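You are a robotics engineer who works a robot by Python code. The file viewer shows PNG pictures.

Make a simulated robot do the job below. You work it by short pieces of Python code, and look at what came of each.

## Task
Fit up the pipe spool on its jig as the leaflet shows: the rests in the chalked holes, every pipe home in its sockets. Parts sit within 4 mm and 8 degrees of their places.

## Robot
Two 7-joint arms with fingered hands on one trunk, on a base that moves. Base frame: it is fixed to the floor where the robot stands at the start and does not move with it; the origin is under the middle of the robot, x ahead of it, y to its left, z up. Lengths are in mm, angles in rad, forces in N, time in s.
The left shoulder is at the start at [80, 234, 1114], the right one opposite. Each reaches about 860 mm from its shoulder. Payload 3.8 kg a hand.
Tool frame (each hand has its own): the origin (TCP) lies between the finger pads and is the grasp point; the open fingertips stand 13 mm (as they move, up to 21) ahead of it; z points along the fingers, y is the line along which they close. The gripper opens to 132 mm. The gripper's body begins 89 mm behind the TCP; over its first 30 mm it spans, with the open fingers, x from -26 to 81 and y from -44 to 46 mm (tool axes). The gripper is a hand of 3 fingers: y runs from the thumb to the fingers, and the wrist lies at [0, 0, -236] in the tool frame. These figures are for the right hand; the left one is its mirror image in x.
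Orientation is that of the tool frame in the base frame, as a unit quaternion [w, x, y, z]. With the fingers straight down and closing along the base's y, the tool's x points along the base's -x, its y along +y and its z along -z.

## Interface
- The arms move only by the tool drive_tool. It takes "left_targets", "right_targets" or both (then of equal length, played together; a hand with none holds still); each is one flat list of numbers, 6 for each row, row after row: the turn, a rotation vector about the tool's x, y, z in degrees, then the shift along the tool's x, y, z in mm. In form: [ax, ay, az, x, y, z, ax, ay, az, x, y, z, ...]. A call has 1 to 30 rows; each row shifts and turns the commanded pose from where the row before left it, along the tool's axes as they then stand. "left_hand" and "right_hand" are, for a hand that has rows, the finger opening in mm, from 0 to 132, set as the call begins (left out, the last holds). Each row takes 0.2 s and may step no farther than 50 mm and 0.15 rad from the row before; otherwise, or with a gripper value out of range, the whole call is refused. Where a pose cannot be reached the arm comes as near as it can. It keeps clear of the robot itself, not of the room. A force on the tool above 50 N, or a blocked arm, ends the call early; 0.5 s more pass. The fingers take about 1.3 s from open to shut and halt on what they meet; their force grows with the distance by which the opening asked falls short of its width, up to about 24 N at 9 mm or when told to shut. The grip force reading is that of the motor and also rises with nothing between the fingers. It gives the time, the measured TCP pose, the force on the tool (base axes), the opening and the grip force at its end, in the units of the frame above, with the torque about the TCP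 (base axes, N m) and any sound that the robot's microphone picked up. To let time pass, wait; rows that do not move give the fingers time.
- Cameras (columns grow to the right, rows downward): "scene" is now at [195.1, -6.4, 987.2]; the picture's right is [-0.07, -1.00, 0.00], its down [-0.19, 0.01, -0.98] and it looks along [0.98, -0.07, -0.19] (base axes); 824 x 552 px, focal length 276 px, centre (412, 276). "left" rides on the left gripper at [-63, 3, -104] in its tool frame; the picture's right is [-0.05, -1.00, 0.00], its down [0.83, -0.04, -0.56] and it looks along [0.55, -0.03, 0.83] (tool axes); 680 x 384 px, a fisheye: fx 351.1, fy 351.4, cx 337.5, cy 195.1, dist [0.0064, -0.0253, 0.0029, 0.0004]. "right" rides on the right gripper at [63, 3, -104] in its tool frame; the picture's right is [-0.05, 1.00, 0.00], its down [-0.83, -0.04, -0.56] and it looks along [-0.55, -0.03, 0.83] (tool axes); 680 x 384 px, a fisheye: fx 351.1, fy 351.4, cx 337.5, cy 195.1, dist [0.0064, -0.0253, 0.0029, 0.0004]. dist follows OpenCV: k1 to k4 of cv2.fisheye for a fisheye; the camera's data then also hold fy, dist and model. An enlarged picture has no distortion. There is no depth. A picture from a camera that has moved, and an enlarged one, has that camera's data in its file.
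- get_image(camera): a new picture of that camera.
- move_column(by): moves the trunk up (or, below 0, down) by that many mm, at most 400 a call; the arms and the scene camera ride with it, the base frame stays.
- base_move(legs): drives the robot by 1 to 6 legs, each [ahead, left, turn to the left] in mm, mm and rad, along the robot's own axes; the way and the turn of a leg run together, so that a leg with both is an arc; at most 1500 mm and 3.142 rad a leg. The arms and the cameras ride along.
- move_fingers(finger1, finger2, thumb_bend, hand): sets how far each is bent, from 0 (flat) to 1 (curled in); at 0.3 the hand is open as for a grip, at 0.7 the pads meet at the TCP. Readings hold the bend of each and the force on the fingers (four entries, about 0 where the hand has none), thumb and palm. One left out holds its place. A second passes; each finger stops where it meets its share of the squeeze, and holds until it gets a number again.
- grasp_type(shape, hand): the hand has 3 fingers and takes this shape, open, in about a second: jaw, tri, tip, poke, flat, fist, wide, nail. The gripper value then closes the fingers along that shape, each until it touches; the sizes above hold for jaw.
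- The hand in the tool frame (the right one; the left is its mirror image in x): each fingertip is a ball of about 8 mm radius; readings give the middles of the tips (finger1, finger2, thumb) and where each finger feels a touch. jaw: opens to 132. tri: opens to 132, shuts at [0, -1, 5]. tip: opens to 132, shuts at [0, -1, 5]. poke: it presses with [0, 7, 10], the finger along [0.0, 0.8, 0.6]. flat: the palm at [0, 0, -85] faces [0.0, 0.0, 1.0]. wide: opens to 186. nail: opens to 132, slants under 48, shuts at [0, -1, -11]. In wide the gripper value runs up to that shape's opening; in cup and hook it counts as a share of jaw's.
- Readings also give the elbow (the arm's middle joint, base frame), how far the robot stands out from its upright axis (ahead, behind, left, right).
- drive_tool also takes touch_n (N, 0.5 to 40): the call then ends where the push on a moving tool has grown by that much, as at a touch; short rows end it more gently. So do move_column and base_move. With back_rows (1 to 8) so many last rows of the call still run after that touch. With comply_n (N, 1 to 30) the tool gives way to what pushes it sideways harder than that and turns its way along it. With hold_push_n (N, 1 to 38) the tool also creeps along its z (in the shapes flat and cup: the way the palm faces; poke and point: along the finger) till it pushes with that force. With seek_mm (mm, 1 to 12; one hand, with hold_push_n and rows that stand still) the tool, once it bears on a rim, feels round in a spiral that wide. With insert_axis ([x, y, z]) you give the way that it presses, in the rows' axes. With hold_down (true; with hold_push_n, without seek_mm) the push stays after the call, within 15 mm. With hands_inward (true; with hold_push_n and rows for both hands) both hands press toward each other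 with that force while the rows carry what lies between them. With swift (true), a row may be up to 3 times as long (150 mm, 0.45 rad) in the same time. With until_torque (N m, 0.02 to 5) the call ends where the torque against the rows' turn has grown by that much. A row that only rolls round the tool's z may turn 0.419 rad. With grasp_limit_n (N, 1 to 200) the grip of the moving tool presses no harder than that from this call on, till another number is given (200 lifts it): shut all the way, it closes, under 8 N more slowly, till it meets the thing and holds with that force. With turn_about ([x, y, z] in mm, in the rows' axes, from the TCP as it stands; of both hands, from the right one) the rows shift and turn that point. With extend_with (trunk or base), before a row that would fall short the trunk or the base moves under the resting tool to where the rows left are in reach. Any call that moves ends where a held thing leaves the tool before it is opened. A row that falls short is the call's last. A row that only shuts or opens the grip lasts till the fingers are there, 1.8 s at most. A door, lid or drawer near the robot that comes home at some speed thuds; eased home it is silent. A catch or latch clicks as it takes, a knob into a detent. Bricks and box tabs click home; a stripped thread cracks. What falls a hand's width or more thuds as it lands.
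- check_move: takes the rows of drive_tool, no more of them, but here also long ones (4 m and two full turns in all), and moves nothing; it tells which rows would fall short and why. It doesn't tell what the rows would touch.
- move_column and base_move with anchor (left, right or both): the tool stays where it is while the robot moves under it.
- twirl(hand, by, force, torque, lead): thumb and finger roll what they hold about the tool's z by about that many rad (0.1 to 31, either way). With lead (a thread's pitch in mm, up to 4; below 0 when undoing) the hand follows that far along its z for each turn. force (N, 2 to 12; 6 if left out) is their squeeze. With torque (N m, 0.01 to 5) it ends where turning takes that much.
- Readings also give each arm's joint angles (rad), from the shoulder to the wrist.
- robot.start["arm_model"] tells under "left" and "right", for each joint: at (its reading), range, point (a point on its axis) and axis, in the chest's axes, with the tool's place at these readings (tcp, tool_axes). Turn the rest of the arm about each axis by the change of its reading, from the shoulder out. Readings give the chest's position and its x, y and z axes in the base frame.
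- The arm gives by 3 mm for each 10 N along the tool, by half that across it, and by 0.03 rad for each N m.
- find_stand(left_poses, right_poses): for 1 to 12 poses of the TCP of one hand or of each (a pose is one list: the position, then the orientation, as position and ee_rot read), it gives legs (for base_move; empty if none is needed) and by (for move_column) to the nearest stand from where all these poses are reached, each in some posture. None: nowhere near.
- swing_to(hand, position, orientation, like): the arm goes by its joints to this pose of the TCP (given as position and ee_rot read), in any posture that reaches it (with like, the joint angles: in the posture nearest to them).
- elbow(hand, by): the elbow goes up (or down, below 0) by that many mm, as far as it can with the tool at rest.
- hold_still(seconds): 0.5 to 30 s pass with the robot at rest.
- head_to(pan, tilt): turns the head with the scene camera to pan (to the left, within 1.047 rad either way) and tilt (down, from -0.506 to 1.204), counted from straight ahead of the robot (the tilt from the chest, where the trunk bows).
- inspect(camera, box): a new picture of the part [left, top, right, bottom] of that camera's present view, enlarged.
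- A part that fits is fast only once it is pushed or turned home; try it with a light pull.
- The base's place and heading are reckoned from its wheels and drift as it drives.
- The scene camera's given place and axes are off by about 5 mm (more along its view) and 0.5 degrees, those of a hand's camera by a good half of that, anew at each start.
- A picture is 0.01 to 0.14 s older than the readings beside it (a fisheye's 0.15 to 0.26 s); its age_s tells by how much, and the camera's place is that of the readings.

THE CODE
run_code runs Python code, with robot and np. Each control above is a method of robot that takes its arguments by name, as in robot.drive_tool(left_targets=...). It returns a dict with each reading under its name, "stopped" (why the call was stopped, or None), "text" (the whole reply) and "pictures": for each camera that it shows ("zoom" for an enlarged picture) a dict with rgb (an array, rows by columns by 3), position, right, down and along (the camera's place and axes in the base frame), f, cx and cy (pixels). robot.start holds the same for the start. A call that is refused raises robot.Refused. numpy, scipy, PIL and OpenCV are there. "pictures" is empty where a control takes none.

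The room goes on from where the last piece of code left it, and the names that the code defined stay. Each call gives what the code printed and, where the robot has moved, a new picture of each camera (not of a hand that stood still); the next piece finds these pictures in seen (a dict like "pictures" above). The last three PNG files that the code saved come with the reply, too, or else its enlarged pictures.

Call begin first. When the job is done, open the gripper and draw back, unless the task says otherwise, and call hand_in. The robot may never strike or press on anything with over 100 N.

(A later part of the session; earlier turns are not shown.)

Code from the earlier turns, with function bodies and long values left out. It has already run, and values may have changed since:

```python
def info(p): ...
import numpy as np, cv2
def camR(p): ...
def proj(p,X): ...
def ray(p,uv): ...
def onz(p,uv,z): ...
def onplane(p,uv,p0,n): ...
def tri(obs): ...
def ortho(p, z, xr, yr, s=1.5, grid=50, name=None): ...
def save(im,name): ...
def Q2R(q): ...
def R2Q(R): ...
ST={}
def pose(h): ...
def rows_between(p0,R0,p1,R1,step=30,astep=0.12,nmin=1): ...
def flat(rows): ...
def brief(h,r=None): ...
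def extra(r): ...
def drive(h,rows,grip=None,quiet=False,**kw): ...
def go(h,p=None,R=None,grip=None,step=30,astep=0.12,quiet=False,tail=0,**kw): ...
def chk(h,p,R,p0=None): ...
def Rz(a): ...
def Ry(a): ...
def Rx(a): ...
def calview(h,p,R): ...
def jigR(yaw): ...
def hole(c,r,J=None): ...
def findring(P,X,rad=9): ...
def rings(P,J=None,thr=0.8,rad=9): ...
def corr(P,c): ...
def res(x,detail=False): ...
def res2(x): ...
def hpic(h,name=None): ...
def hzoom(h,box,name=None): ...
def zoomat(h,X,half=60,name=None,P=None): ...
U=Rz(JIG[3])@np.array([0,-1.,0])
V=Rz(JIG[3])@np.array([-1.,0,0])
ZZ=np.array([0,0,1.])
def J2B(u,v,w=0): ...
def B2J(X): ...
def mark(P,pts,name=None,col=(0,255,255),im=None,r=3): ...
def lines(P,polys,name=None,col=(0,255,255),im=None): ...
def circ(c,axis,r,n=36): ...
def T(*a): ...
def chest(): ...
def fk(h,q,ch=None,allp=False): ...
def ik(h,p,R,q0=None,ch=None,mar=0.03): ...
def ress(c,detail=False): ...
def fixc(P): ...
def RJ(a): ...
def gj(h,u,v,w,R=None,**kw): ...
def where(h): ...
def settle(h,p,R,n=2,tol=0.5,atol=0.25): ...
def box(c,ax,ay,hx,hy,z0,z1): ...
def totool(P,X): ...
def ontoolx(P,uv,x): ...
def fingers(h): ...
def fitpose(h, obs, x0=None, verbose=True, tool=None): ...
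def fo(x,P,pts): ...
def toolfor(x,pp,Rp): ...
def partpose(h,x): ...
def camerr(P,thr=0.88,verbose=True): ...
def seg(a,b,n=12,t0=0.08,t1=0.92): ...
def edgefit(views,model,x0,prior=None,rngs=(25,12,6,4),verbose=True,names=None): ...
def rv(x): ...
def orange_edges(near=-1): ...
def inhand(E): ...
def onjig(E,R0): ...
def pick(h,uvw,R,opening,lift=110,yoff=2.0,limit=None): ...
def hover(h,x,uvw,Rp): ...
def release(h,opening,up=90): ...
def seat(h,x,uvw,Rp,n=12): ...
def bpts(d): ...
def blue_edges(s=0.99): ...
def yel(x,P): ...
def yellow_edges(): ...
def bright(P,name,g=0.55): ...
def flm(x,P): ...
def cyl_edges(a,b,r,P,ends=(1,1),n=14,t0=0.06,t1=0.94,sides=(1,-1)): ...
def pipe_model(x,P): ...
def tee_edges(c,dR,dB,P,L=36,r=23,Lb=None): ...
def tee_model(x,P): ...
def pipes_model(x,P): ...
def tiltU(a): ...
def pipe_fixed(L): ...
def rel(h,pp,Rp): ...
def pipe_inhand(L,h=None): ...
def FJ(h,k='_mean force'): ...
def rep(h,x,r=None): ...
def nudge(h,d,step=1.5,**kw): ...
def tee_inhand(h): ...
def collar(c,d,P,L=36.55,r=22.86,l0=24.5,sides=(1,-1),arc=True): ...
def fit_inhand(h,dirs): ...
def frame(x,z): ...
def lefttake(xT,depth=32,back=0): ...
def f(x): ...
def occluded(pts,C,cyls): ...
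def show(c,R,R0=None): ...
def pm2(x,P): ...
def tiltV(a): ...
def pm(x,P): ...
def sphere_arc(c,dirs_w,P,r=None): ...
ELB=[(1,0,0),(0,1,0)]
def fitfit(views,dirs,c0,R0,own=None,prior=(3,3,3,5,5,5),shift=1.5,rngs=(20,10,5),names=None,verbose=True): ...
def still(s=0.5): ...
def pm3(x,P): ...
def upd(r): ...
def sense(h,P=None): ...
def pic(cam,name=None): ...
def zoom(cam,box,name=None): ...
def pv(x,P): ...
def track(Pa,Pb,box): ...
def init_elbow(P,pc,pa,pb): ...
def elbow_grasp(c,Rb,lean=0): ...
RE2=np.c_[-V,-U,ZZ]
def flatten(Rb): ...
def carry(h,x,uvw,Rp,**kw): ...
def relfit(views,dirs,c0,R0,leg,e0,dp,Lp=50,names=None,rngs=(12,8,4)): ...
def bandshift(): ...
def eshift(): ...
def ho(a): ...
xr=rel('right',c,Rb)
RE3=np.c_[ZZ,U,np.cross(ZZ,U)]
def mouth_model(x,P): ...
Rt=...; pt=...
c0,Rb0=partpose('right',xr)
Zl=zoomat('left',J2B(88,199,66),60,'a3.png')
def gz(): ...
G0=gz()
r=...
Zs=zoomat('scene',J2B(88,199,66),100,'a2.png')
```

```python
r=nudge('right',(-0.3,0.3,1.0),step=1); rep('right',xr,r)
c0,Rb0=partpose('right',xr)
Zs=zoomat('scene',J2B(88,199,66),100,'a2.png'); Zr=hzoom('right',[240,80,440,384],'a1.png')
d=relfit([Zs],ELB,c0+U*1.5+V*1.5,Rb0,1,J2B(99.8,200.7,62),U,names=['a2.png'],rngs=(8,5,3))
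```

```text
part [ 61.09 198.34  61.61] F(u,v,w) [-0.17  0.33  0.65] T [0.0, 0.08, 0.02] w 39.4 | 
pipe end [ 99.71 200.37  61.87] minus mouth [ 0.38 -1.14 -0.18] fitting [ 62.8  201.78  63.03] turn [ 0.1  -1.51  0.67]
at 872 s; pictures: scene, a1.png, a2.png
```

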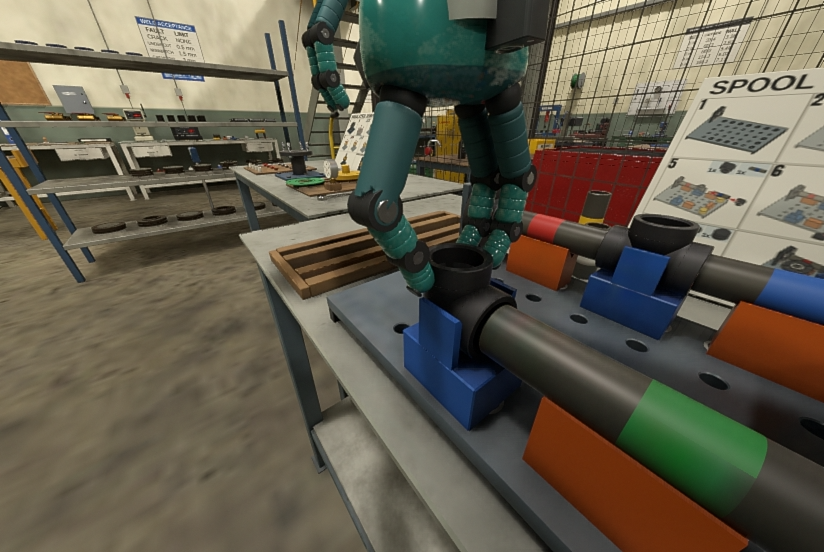

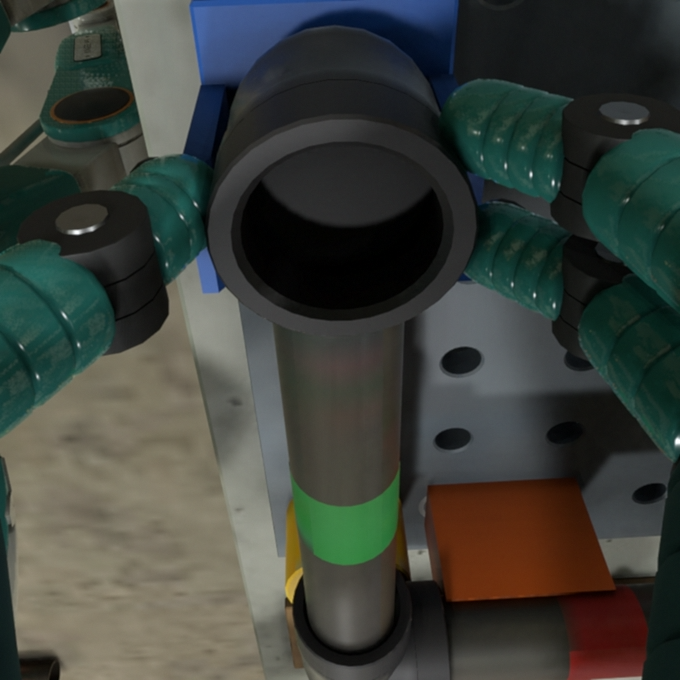

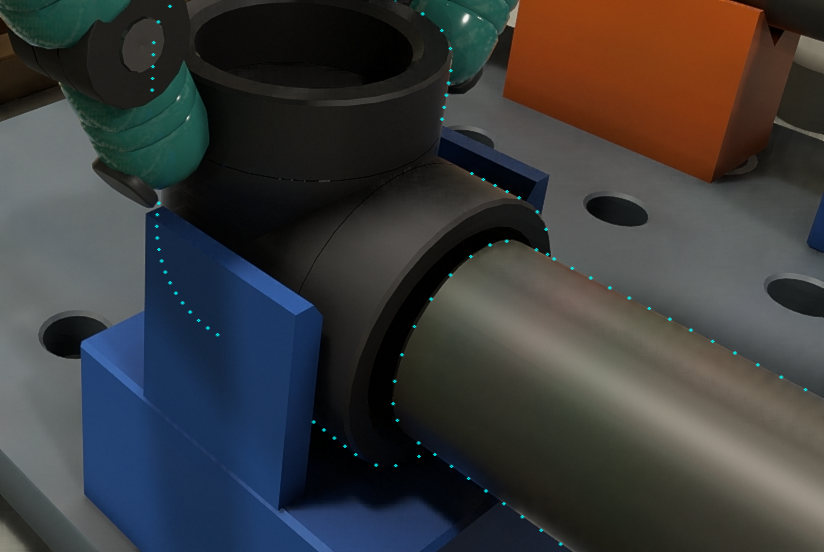

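```python
G0=gz()
for i in range(7):
    F=FJ('right'); dw=float(np.clip(0.25*(F[2]-0.2),-0.3,0.5)); dv=float(np.clip(0.2*F[1],-0.4,0.4))
    r=nudge('right',(1.6,dv,dw),step=1); rep('right',xr,r); G=gz(); print('   band shift px',track(G0,G,[200,150,400,350]))
    if FJ('right')[0]<-2.5: break
Zs=zoomat('scene',J2B(88,199,66),100,'a2.png')
```

```text
part [ 62.21 199.47  62.42] F(u,v,w) [-1.66  0.35 -0.21] T [0.04, 0.06, -0.01] w 39.4 | 
   band shift px [2 1]
part [ 62.66 199.19  62.15] F(u,v,w) [-2.26  0.45 -0.35] T [0.0, 0.06, 0.08] w 39.0 | 
   band shift px [4 3]
part [ 64.79 199.2   62.35] F(u,v,w) [-1.64  0.58  0.05] T [0.03, 0.04, 0.05] w 38.9 | 
   band shift px [4 3]
part [ 66.28 198.88  61.55] F(u,v,w) [-2.05  0.91  0.3 ] T [0.02, 0.02, 0.05] w 38.9 | 
   band shift px [4 3]
part [ 68.24 199.41  62.65] F(u,v,w) [-1.66  0.37 -0.16] T [0.03, 0.03, 0.04] w 38.9 | 
   band shift px [4 3]
part [ 70.38 199.18  61.48] F(u,v,w) [-1.97  0.52  0.17] T [0.06, 0.04, 0.01] w 38.6 | 
   band shift px [4 3]
part [ 72.06 200.    62.22] F(u,v,w) [-1.37 -0.74  0.38] T [-0.02, 0.03, 0.04] w 39.2 | 
   band shift px [3 4]
at 881 s; pictures: scene, right, a2.png
```

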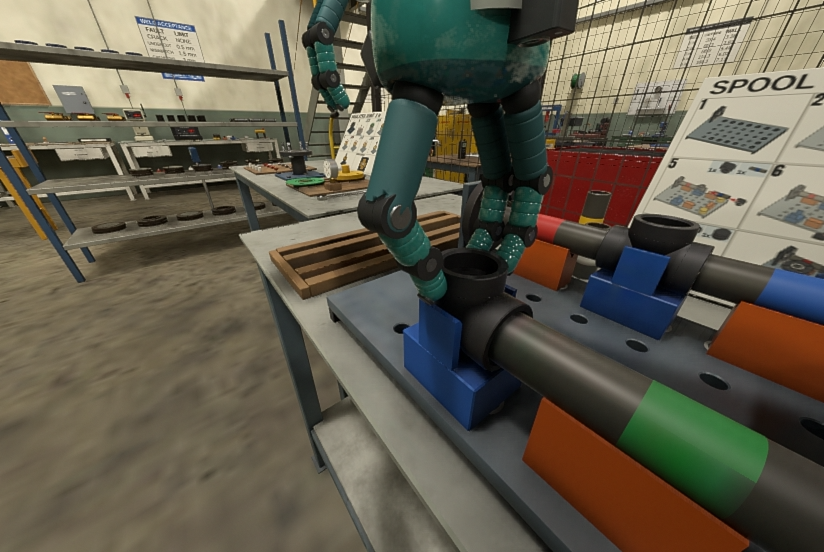

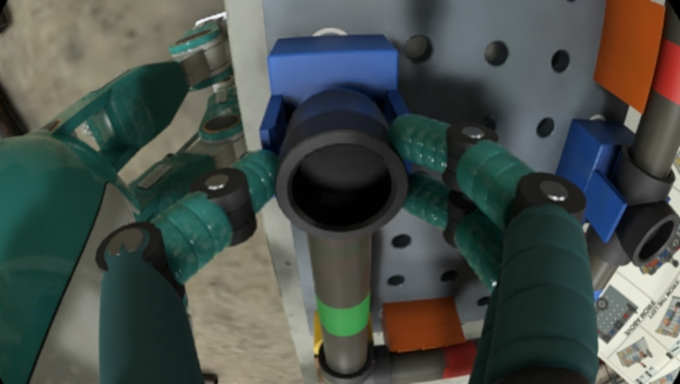

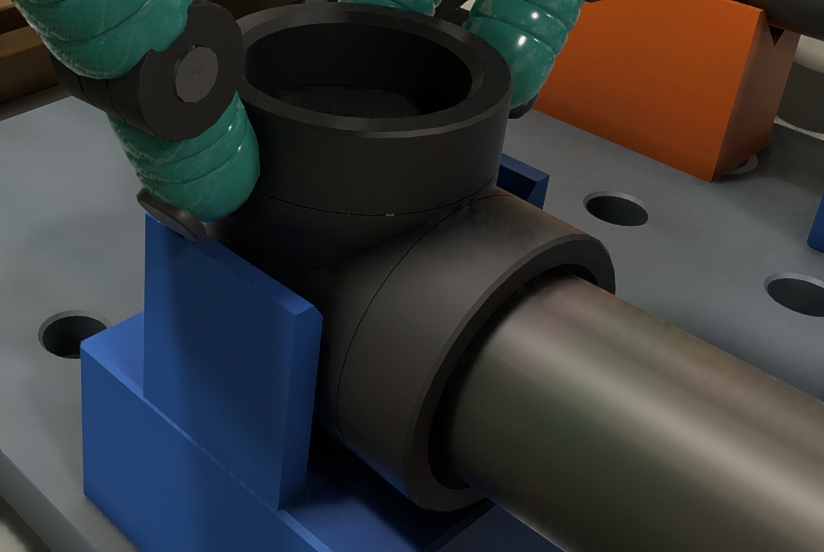

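```python
G0=gz()
for i in range(7):
    F=FJ('right'); dw=float(np.clip(0.25*(F[2]-0.2),-0.3,0.5)); dv=float(np.clip(0.2*F[1],-0.4,0.4))
    r=nudge('right',(0.9,dv,dw),step=1); rep('right',xr,r); G=gz(); s=track(G0,G,[200,150,400,350]); print('   band shift px',s)
    if FJ('right')[0]<-3.5 or np.linalg.norm(s)>4: break
Zs=zoomat('scene',J2B(88,199,66),100,'a2.png')
```

```text
part [ 73.72 200.62  62.65] F(u,v,w) [-1.23 -0.44 -0.31] T [-0.02, 0.05, 0.02] w 39.2 | 
   band shift px [-1  0]
part [ 73.79 200.94  62.53] F(u,v,w) [-2.69 -0.63  0.16] T [0.01, 0.01, 0.05] w 39.2 | 
   band shift px [1 1]
part [ 73.12 200.02  62.86] F(u,v,w) [-3.64 -0.71  0.14] T [0.0, 0.01, 0.05] w 39.2 | 
   band shift px [3 1]
at 884 s; pictures: scene, a2.png
```

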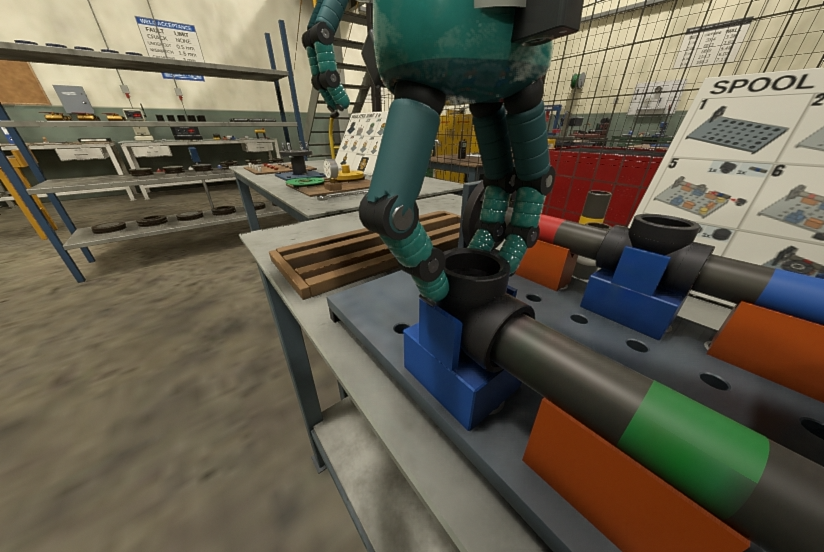

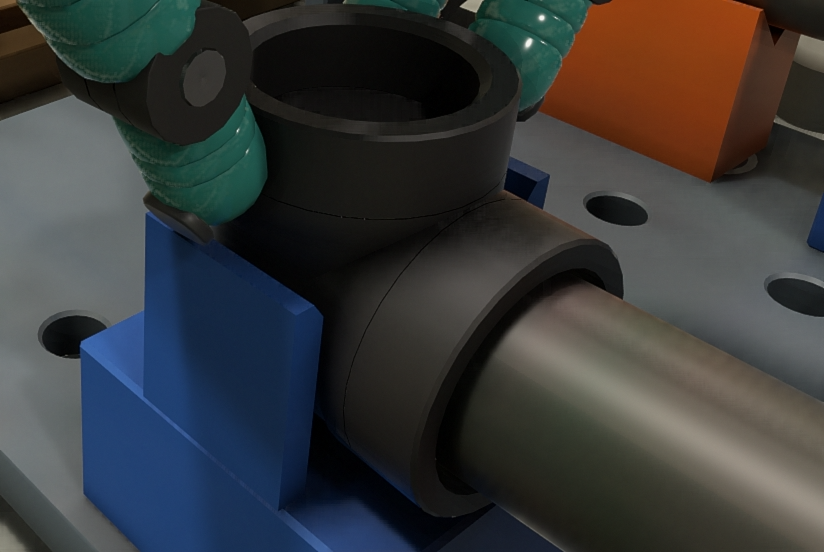

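```python
r=nudge('right',(-0.8,-0.3,-0.6),step=1); rep('right',xr,r)
for i in range(3):
    if FJ('right')[2]>1.5: break
    r=nudge('right',(0,0,-0.5),step=1); rep('right',xr,r)
c0,Rb0=partpose('right',xr); show(c0,Rb0,RE3)
Za=zoomat('scene',J2B(88,199,66),100,None)
drive('right',[[0]*6]*4,grip=58,quiet=True); still(0.5); where('right')
nudge('right',(0,0,30),step=10); nudge('right',(0,0,40),step=20)
gj('right',130,190,170,RJ(-90),quiet=True); still(0.5)
c0=J2B(75.5,200,62)
Zs=zoomat('scene',J2B(80,199,70),110,'a2.png'); Zl=zoomat('left',c0+[0,0,10],60,'a3.png'); Zr=zoomat('right',c0+[0,0,10],90,'a1.png')
c,Rb=fitfit([Zr,Zs,Zl],ELB,c0,RE3,names=['a1.png','a2.png','a3.png'],rngs=(10,6,4)); show(c,Rb,RE3)
```

```text
part [ 73.12 199.93  62.59] F(u,v,w) [-3.79 -0.82  1.71] T [0.01, -0.03, 0.06] w 39.2 | 
uvw [ 73.12 199.93  62.59] turn about (u,v,w) [ 0.11 -0.07 -0.11]
right uvw [ 70.64 201.09  94.32] yaw -88.82 z [0.0377, -0.0681, -0.997]
fit [ 1.36  1.07  0.79 -0.02 -0.1  -2.71  0.27 -0.33 -0.31 -1.84 -0.46 -0.55  1.73  1.27  1.29] n 128 med 0.42 in2px 0.98
uvw [ 74.3  198.76  62.79] turn about (u,v,w) [ 0.1   0.01 -2.71]
at 892 s; pictures: scene, right, a1.png, a2.png, a3.png
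```

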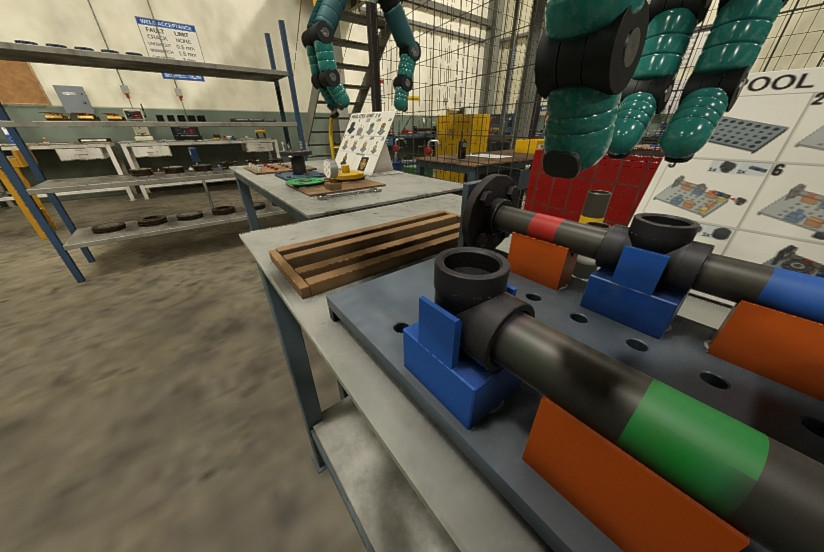

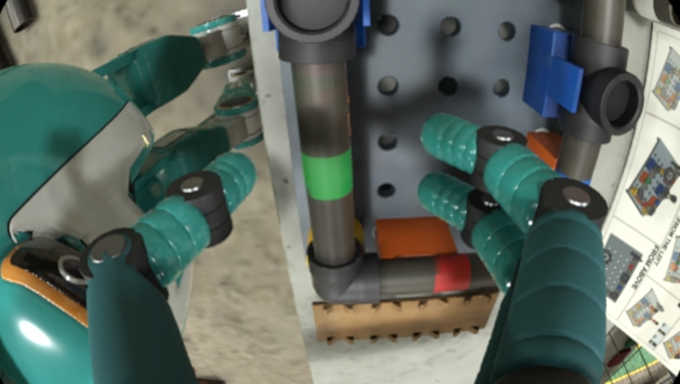

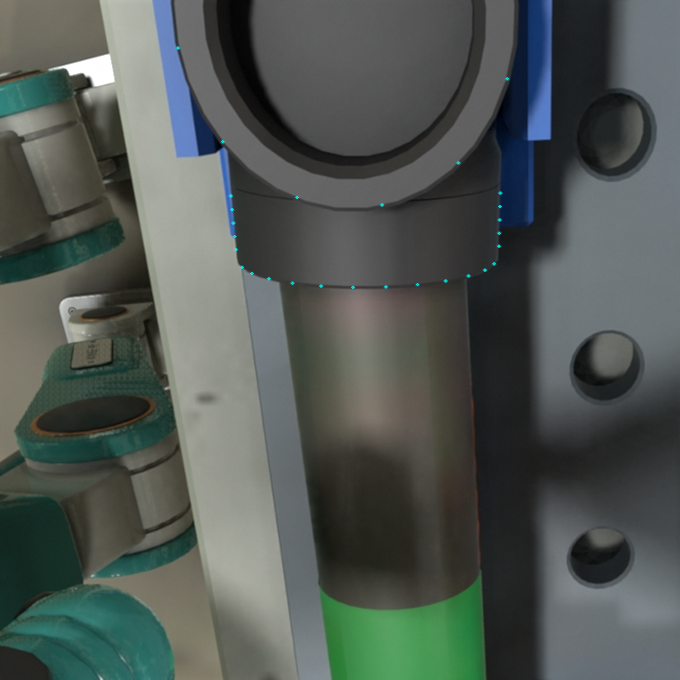

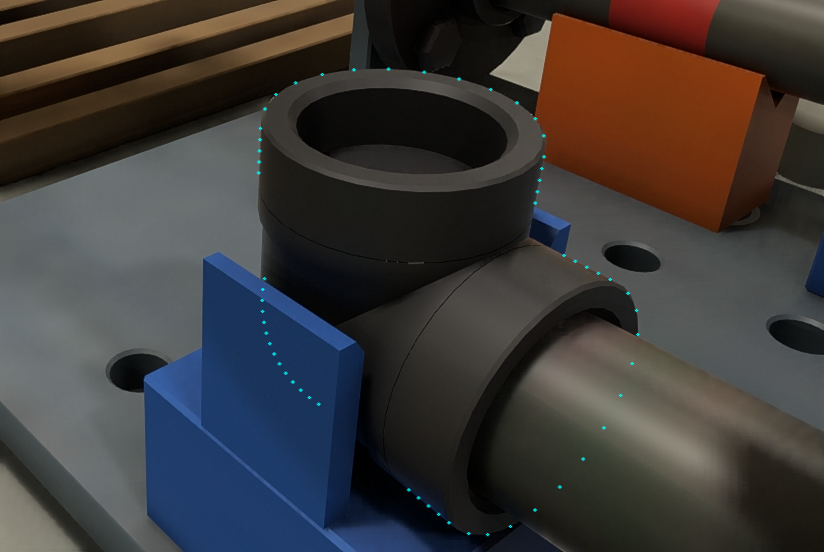

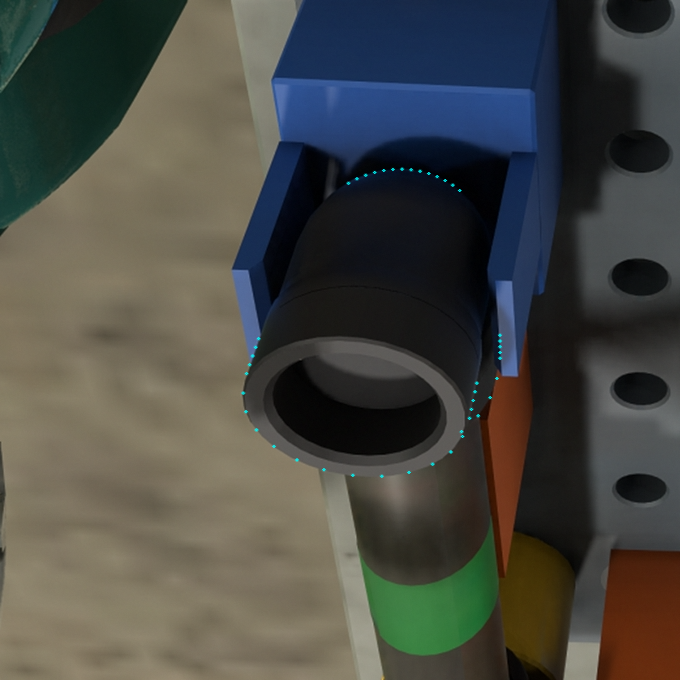

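```python
gj('right',187,150,185,RJ(0),grip=110,quiet=True); still(0.5)
P=hpic('right','a1.png')
Zb=zoomat('right',J2B(187,199,62),150,'a2.png')
print(np.c_[U,V,ZZ].T@RE2, B2J(P['position']))
```

```text
[[-0. -1.  0.]
 [-1. -0.  0.]
 [ 0.  0.  1.]] [183.95 211.96 288.49]
at 895 s; pictures: scene, right, a1.png, a2.png
```

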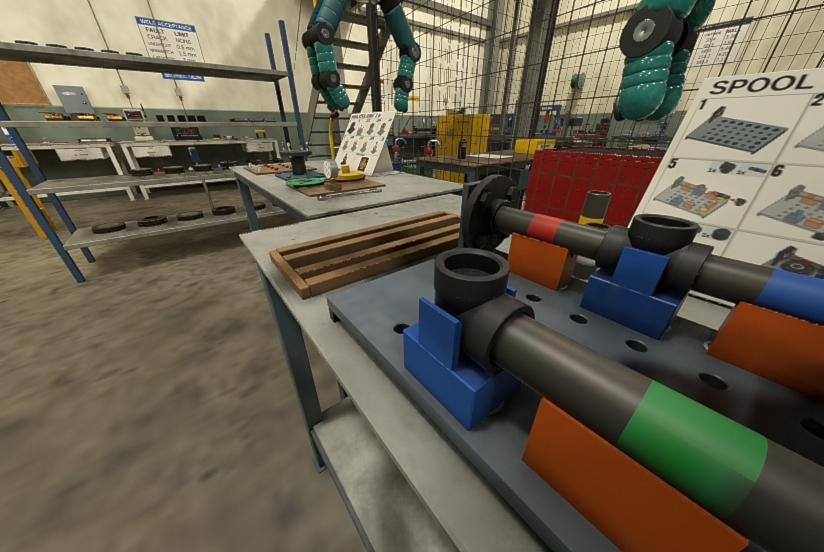

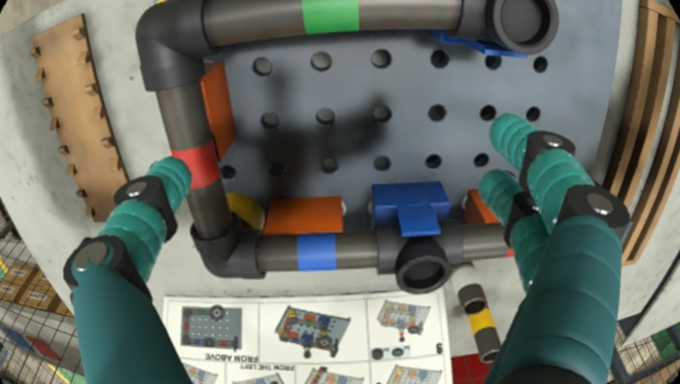

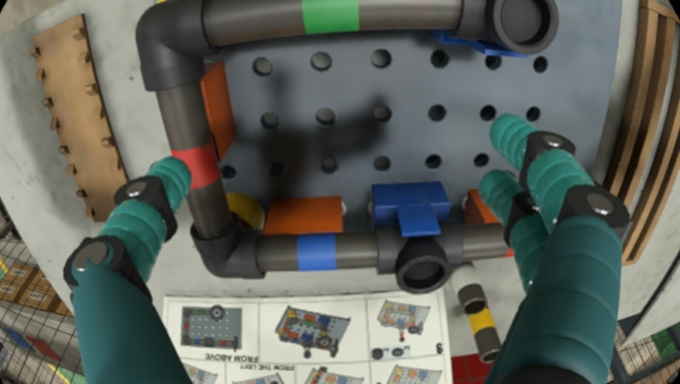

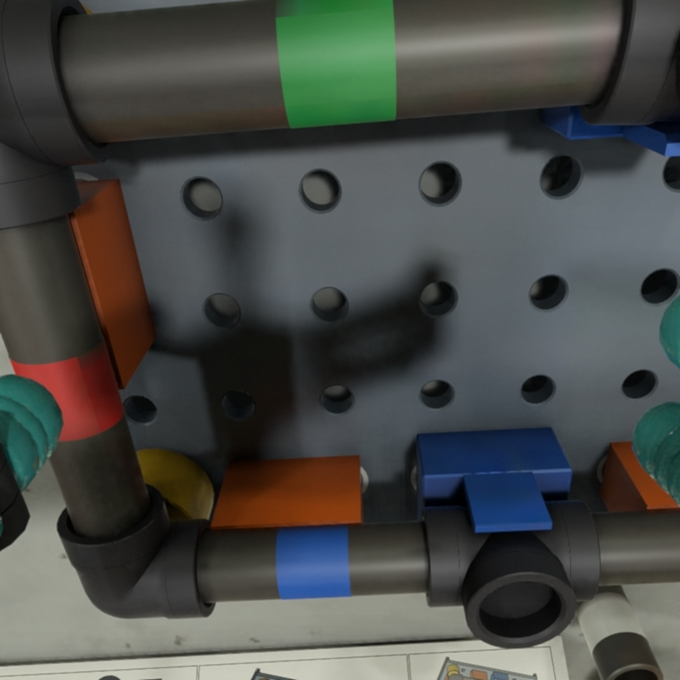

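```python
def lookR(u,v,w,a,yaw=0):
    # right camera at (u,v,w); the hand leans so that the camera looks a degrees less forward
    R=RJ(yaw)@Ry(a); return J2B(u,v,w)-R@np.array([63,3,-104.]),R
p,R=lookR(187,200,285,22); print(B2J(p),R[:,2], R@np.array([-0.55,-0.03,0.83]))
go('right',p,R,grip=130,quiet=True); still(0.5); P=hpic('right')
def band_model(c0,d,half=15):
    def m(x,P):
        c=c0+x[:3]; E=[]
        for s in (-1,1):
            cc=c+d*s*(half+x[3]); e=np.asarray(P['position'],float)-cc; e-=d*(e@d); e/=np.linalg.norm(e); f=np.cross(d,e); a=np.linspace(-1.1,1.1,14)
            E.append(cc+16.8*(np.cos(a)[:,None]*e+np.sin(a)[:,None]*f))
        return E+cyl_edges(c-d*30,c+d*30,16.7,P,ends=(0,0),n=12)
    return m
def band(Z,c0,d,name=None):
    x=edgefit([Z],band_model(c0,d),np.zeros(4),prior=[4,4,0.05,3],rngs=(25,12,6,4),names=[name] if name else None,verbose=False); print('band',B2J(c0+x[:3]),'half',15+x[3]); return c0+x[:3]
Z1=zoomat('right',J2B(78,199,70),60); Z2=zoomat('right',J2B(188,199,62),60); Z3=zoomat('right',J2B(295,193,62),60)
b=band(Z2,J2B(188,199,61.8),U,'a2.png')
c3,R3=fitfit([Z1],ELB,J2B(75,199.5,61.8),RE3,own=0,prior=(3,3,0.05,3,3,3),names=['a1.png'],rngs=(14,8,4)); show(c3,R3,RE3)
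c2,R2=fitfit([Z3],ELB,J2B(301,198,61.8),RE2,own=0,prior=(3,3,0.05,3,3,3),names=['a3.png'],rngs=(14,8,4)); show(c2,R2,RE2)
print('band to elbow3',(b-c3)@U,'to elbow2',(c2-b)@U)
```

```text
[190.   180.55 164.97] [-0.37  0.04 -0.93] [ 0.2  -0.05 -0.98]
band [188.27 198.68  61.81] half 15.971514504565006
fit [ 1.26 -0.16  0.03 -1.35 -1.11 -3.2   0.    0.    0.  ] n 40 med 0.32 in2px 0.93
uvw [ 75.04 198.23  61.83] turn about (u,v,w) [ 1.24  1.23 -3.2 ]
fit [-0.05  0.47  0.09 -0.11  0.61 -0.31  0.    0.    0.  ] n 60 med 0.51 in2px 0.88
uvw [300.54 198.09  61.89] turn about (u,v,w) [-0.59  0.17 -0.31]
band to elbow3 113.2342811756852 to elbow2 112.26628585069453
at 897 s; pictures: scene, right, a2.png, a1.png, a3.png
```

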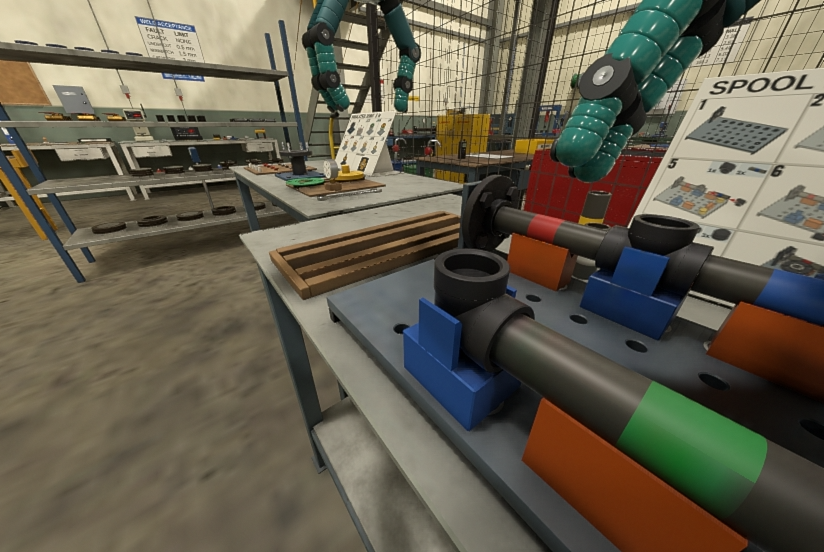

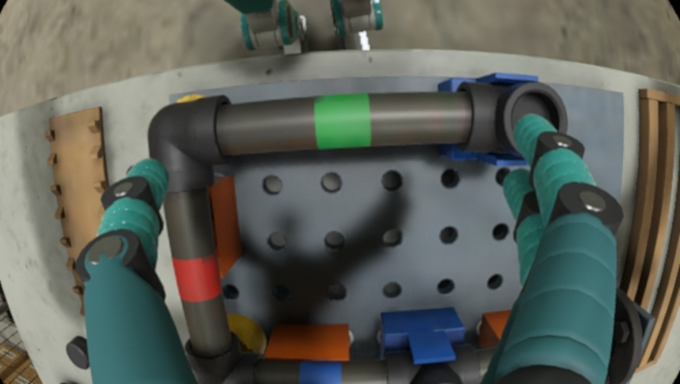

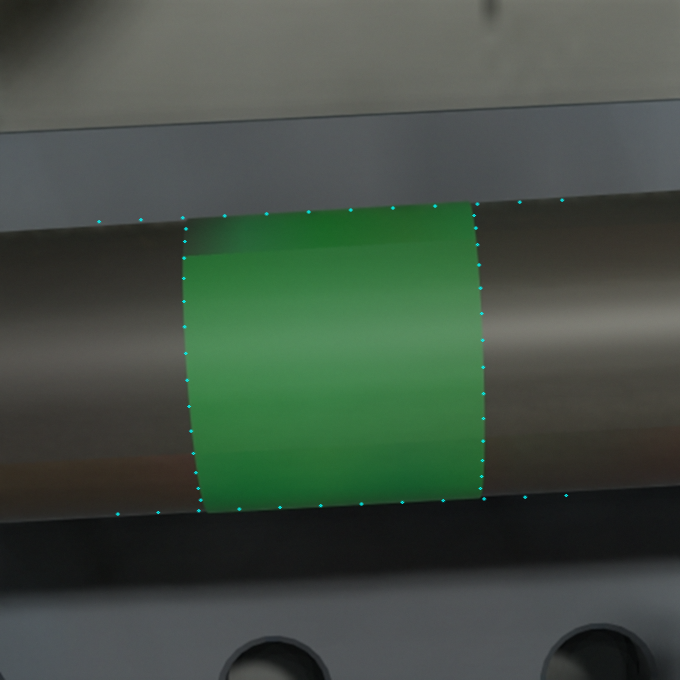

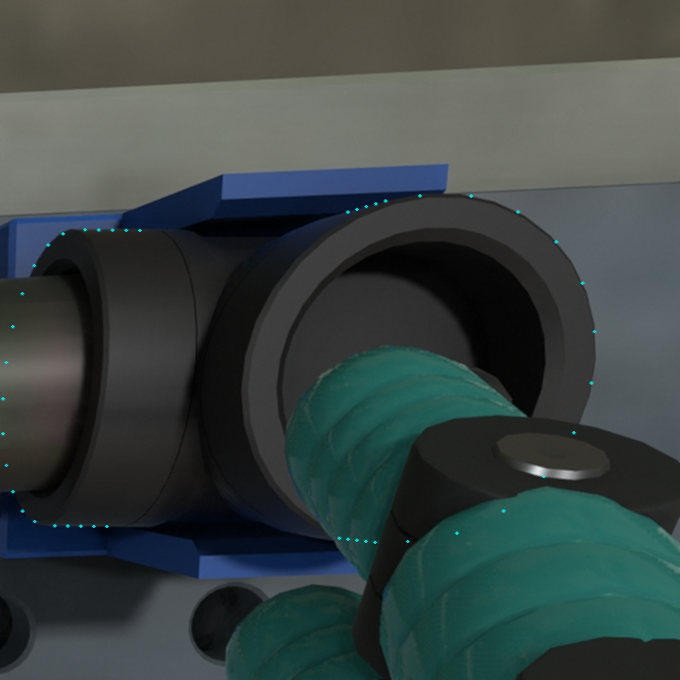

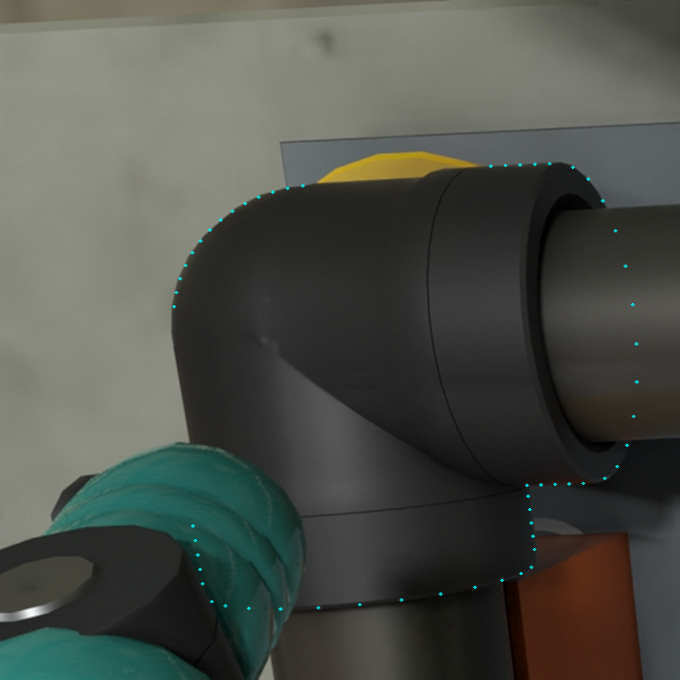

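```python
gj('right',130,190,175,RJ(-60),grip=62,quiet=True)
Rg=RJ(-90); pg=J2B(74.6,198.6,94.5)-Rg[:,1]*0.6
go('right',pg+[0,0,40],Rg,quiet=True); still(0.5)
Zr=zoomat('right',J2B(75,198.5,90),110,'a1.png')
def rim_model(cm):
    def m(x,P):
        a=np.linspace(0,2*np.pi,37)[:-1]; e=np.cos(a)[:,None]*U+np.sin(a)[:,None]*V
        return [cm+x[:3]+x[3]*e+18.6*e]
    return m
r=go('right',pg,Rg,touch_n=6,step=8,quiet=True); print(r['stopped']); still(0.5); where('right')
```

```text
None
right uvw [ 75.7  199.44  93.74] yaw -89.82 z [-0.0026, 0.0027, -1.0]
at 904 s; pictures: scene, right, a1.png
```

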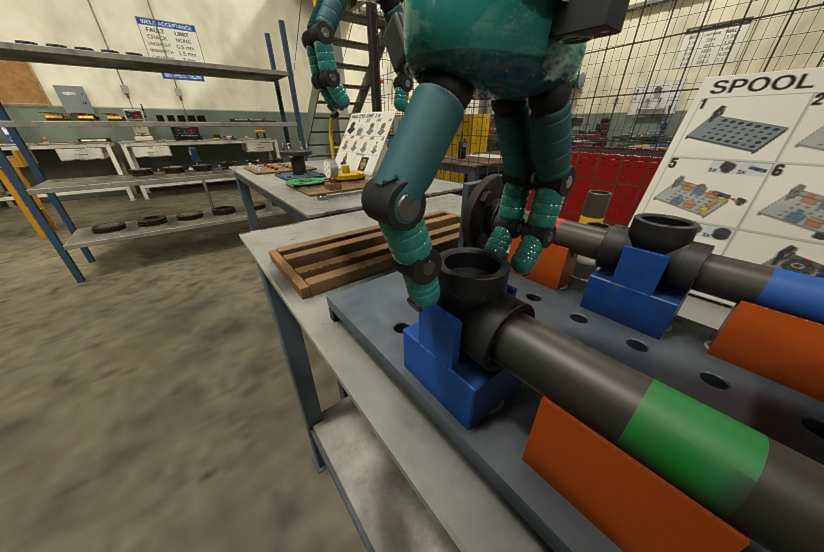

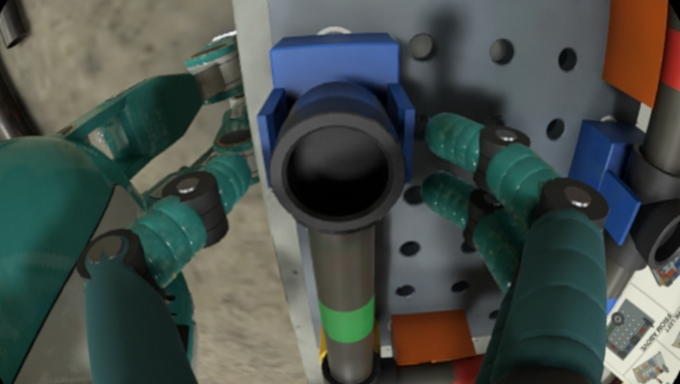

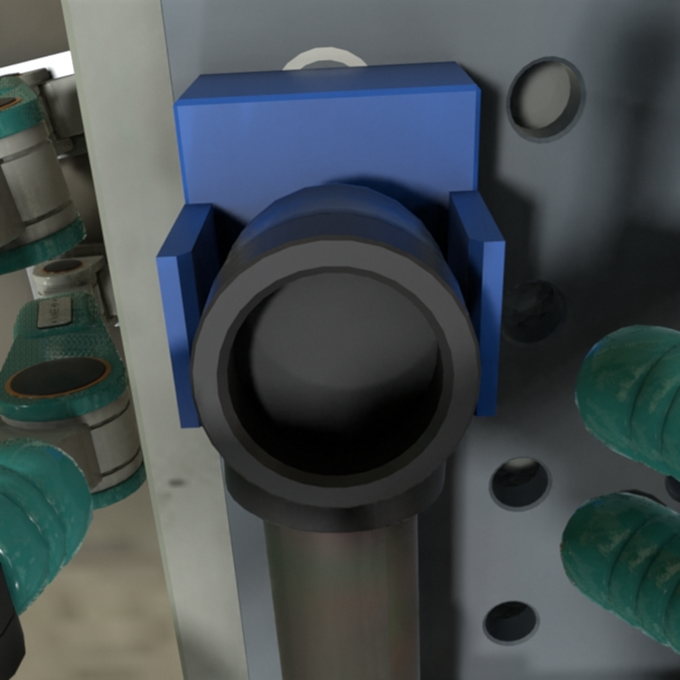

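```python
G0=gz()
go('right',J2B(74.0,200.2,95.0),RJ(-90),quiet=True); still(0.5); where('right')
drive('right',[[0]*6]*2,grip=0,quiet=True); fingers('right'); still(0.5); print(FJ('right'))
cE=J2B(75.0,198.3,62); RbE=Rz(-3)@RE3
xr=rel('right',cE,RbE)
pt,Rt=toolfor(xr,J2B(75.2,199.9,62.3),Rz(0.5)@RE3)
r=go('right',pt,Rt,step=1,astep=0.012,quiet=True); rep('right',xr,r); where('right')
for i in range(3):
    F=FJ('right'); dw=float(np.clip(0.25*(F[2]-0.5),-0.3,0.5)); dv=float(np.clip(0.2*F[1],-0.4,0.4))
    if F[0]<-3.2: break
    r=nudge('right',(0.9,dv,dw),step=1); rep('right',xr,r); G=gz(); s=track(G0,G,[200,150,400,350]); print('   band shift px',s)
    if np.linalg.norm(s)>5: break
Zs=zoomat('scene',J2B(80,199,70),110,'a2.png')
```

```text
right uvw [ 73.45 200.7   96.09] yaw -90.43 z [0.0045, -0.0039, -1.0]
  bend [0.58, 0.58, 0.58] ff [9.8, 10.9, 0.0, 0.0, 22.0, 0.0] tips [[12.3, 27.1, 4.3], [-11.8, 29.4, 4.6], [-0.1, -27.2, 3.3]]
[-0.81  1.16 -1.52]
part [ 75.47 199.    63.47] F(u,v,w) [-0.04 -1.54 -1.4 ] T [0.06, -0.07, 0.04] w 40.8 | 
right uvw [ 74.42 201.15  96.88] yaw -86.9 z [0.0002, -0.0059, -1.0]
part [ 75.58 199.01  63.15] F(u,v,w) [-1.22 -1.15 -0.3 ] T [0.05, -0.05, 0.03] w 40.8 | 
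   band shift px [2 2]
part [ 76.85 199.    62.7 ] F(u,v,w) [-2.59 -0.31 -0.05] T [0.07, -0.02, 0.01] w 40.8 | 
   band shift px [6 3]
at 912 s; pictures: scene, right, a2.png
```

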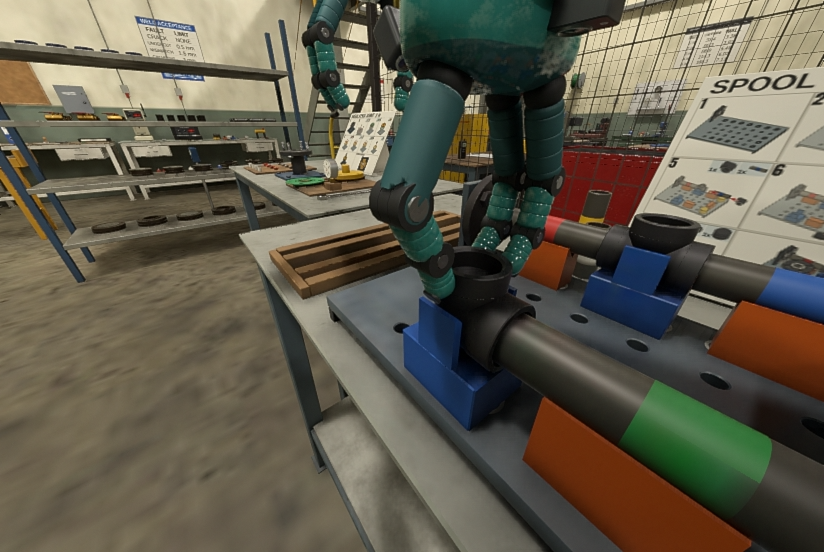

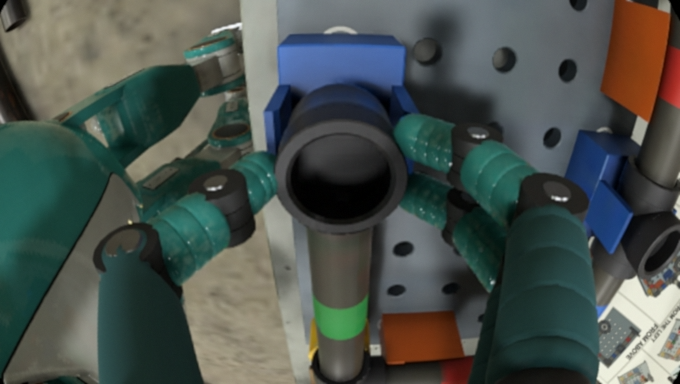

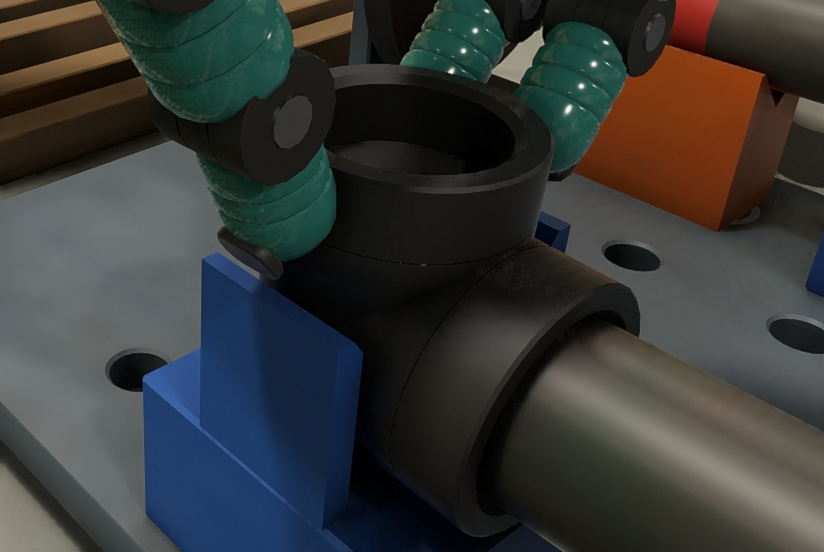

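```python
r=nudge('right',(-0.7,0,-0.4),step=1); rep('right',xr,r)
upd(robot.move_fingers(finger1=0.50,finger2=0.50,thumb_bend=0.50,hand='right')); still(0.5); where('right'); fingers('right')
nudge('right',(0,0,30),step=10); nudge('right',(0,0,45),step=20)
p,R=lookR(187,215,290,16)
go('right',p,R,grip=130,quiet=True); still(0.5); P=hpic('right')
Z1=zoomat('right',J2B(78,199,70),60); Z2=zoomat('right',J2B(188,199,62),60); Z3=zoomat('right',J2B(295,193,62),60)
b=band(Z2,J2B(188,199,61.8),U)
c3,R3=fitfit([Z1],ELB,J2B(76,199.5,61.8),RE3,own=0,prior=(3,3,0.05,3,3,3),names=['a1.png'],rngs=(14,8,4)); show(c3,R3,RE3)
c2,R2=fitfit([Z3],ELB,J2B(301,198,61.8),RE2,own=0,prior=(3,3,0.05,3,3,3),names=['a3.png'],rngs=(14,8,4)); show(c2,R2,RE2)
print('band to elbow3',(b-c3)@U,'to elbow2',(c2-b)@U)
Zs=zoomat('scene',J2B(80,199,70),110); Zl=zoomat('left',J2B(76,199,72),60)
c,Rb=fitfit([Z1,Zs,Zl],ELB,c3,RE3,own=0,names=['a1.png','a2.png','a3.png'],rngs=(10,6,4)); show(c,Rb,RE3)
```

```text
part [ 76.62 198.93  62.45] F(u,v,w) [-0.93 -0.24 -0.19] T [0.03, 0.01, 0.0] w 40.8 | 
right uvw [ 75.99 201.31  96.41] yaw -86.95 z [-0.0011, -0.0075, -1.0]
  bend [0.5, 0.5, 0.49] ff [0.0, 0.1, 0.1, 0.0, 0.0, 0.1] tips [[12.1, 41.8, 4.5], [-11.7, 41.2, 4.7], [0.1, -44.0, 3.9]]
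band [188.25 198.24  61.81] half 15.985808372654928
fit [ 0.93  0.38  0.06 -0.87 -0.38 -1.27  0.    0.    0.  ] n 45 med 0.27 in2px 0.87
uvw [ 75.52 198.61  61.86] turn about (u,v,w) [ 0.46  0.83 -1.27]
fit [ 0.45  0.41  0.06 -0.43  1.65  0.11  0.    0.    0.  ] n 58 med 0.37 in2px 0.88
uvw [300.55 197.59  61.86] turn about (u,v,w) [-1.6   0.59  0.11]
band to elbow3 112.72634787393064 to elbow2 112.29545834198612
fit [-0.21 -0.4   1.27  0.15  0.07 -1.07 -0.    0.   -0.   -2.35  0.57 -0.88  0.92  2.21  0.88] n 134 med 0.4 in2px 0.94
uvw [ 75.94 198.78  63.12] turn about (u,v,w) [-0.08 -0.15 -1.07]
at 920 s; pictures: scene, right, a1.png, a2.png, a3.png
```

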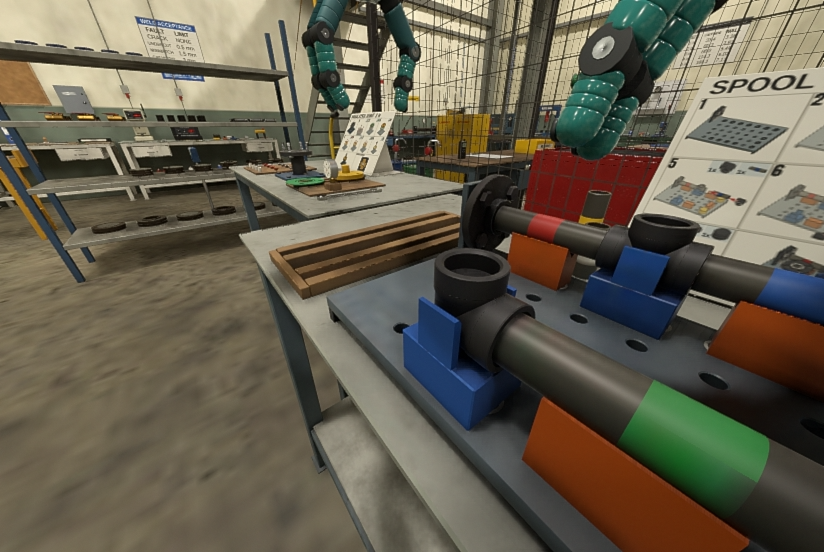

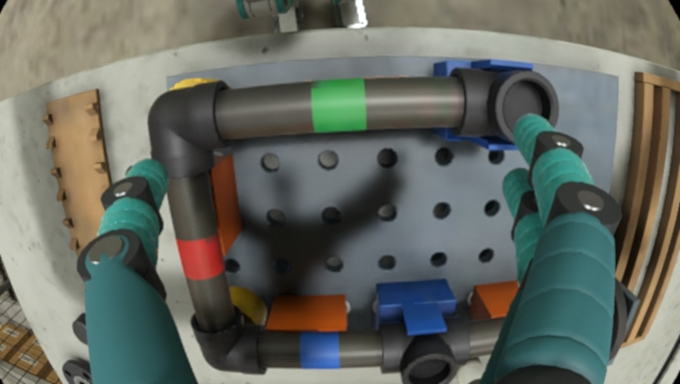

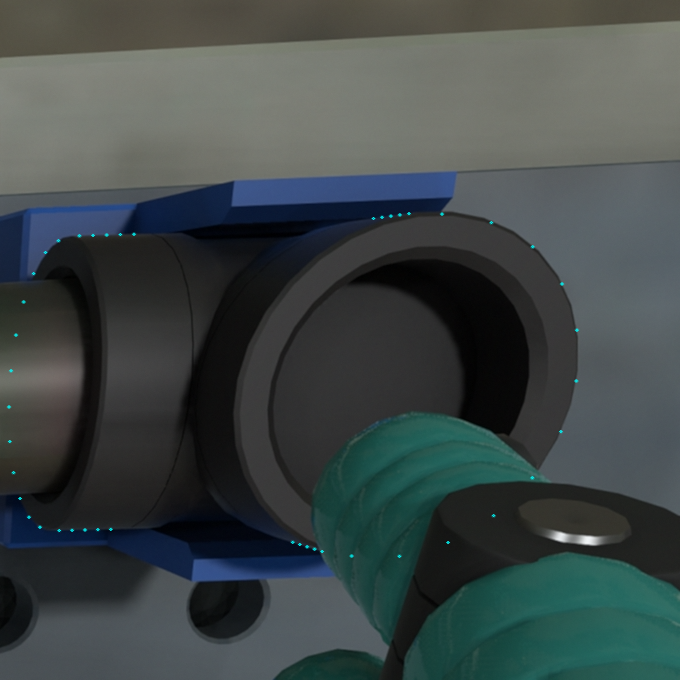

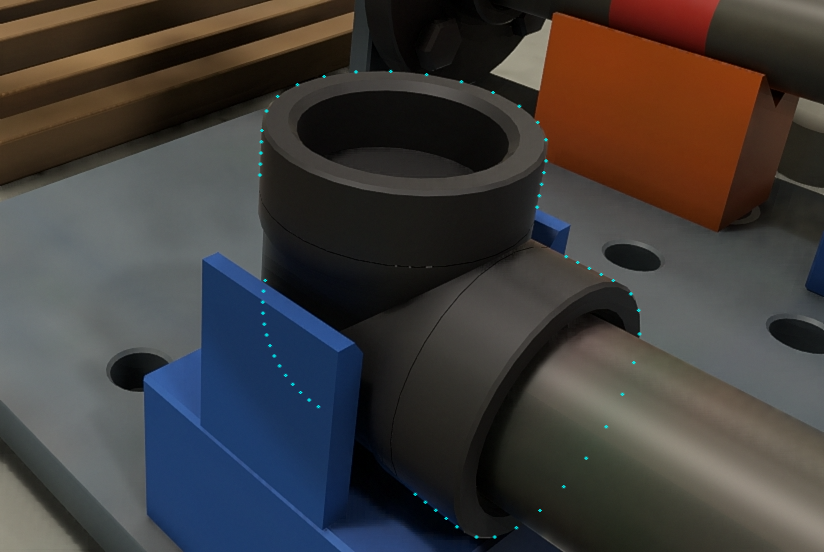

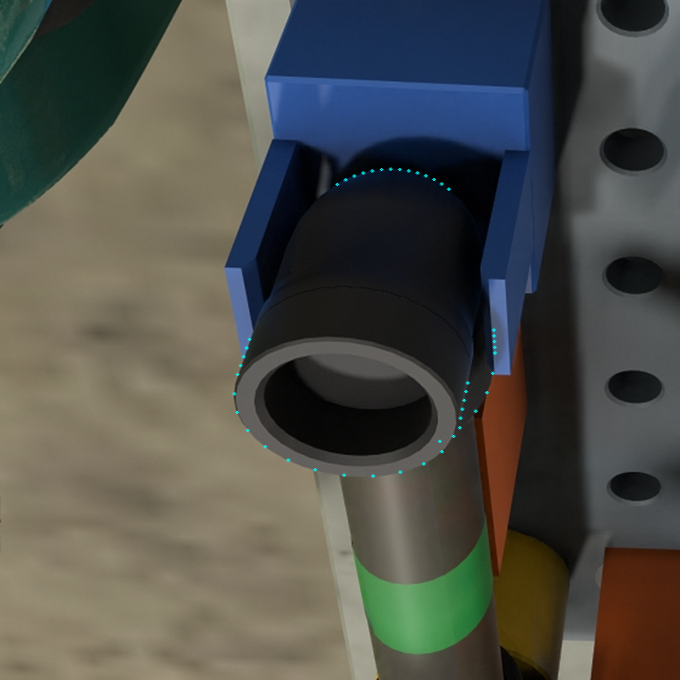

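```python
gj('right',330,90,260,RJ(0),grip=130,quiet=True)
gj('left',-90,40,280,RJ(110),quiet=True)
upd(robot.head_to(pan=0.1,tilt=0.0))
r=upd(robot.move_column(by=-70)); print(r['stopped'],ST['chest position'])
gj('left',10,-50,170,RJ(180),grip=60,quiet=True); still(0.5); where('left'); print(ST['left_joint angles'])
Pr=hpic('right')
```

```text
None [30.1, 1.0, 1108.1]
left uvw [ 10.34 -49.96 169.08] yaw 180.0 z [-0.0037, 0.0008, -1.0]
[2.142, 1.051, -1.309, 1.354, -1.299, 1.792, 2.285]
at 930 s; pictures: scene, right, left
```

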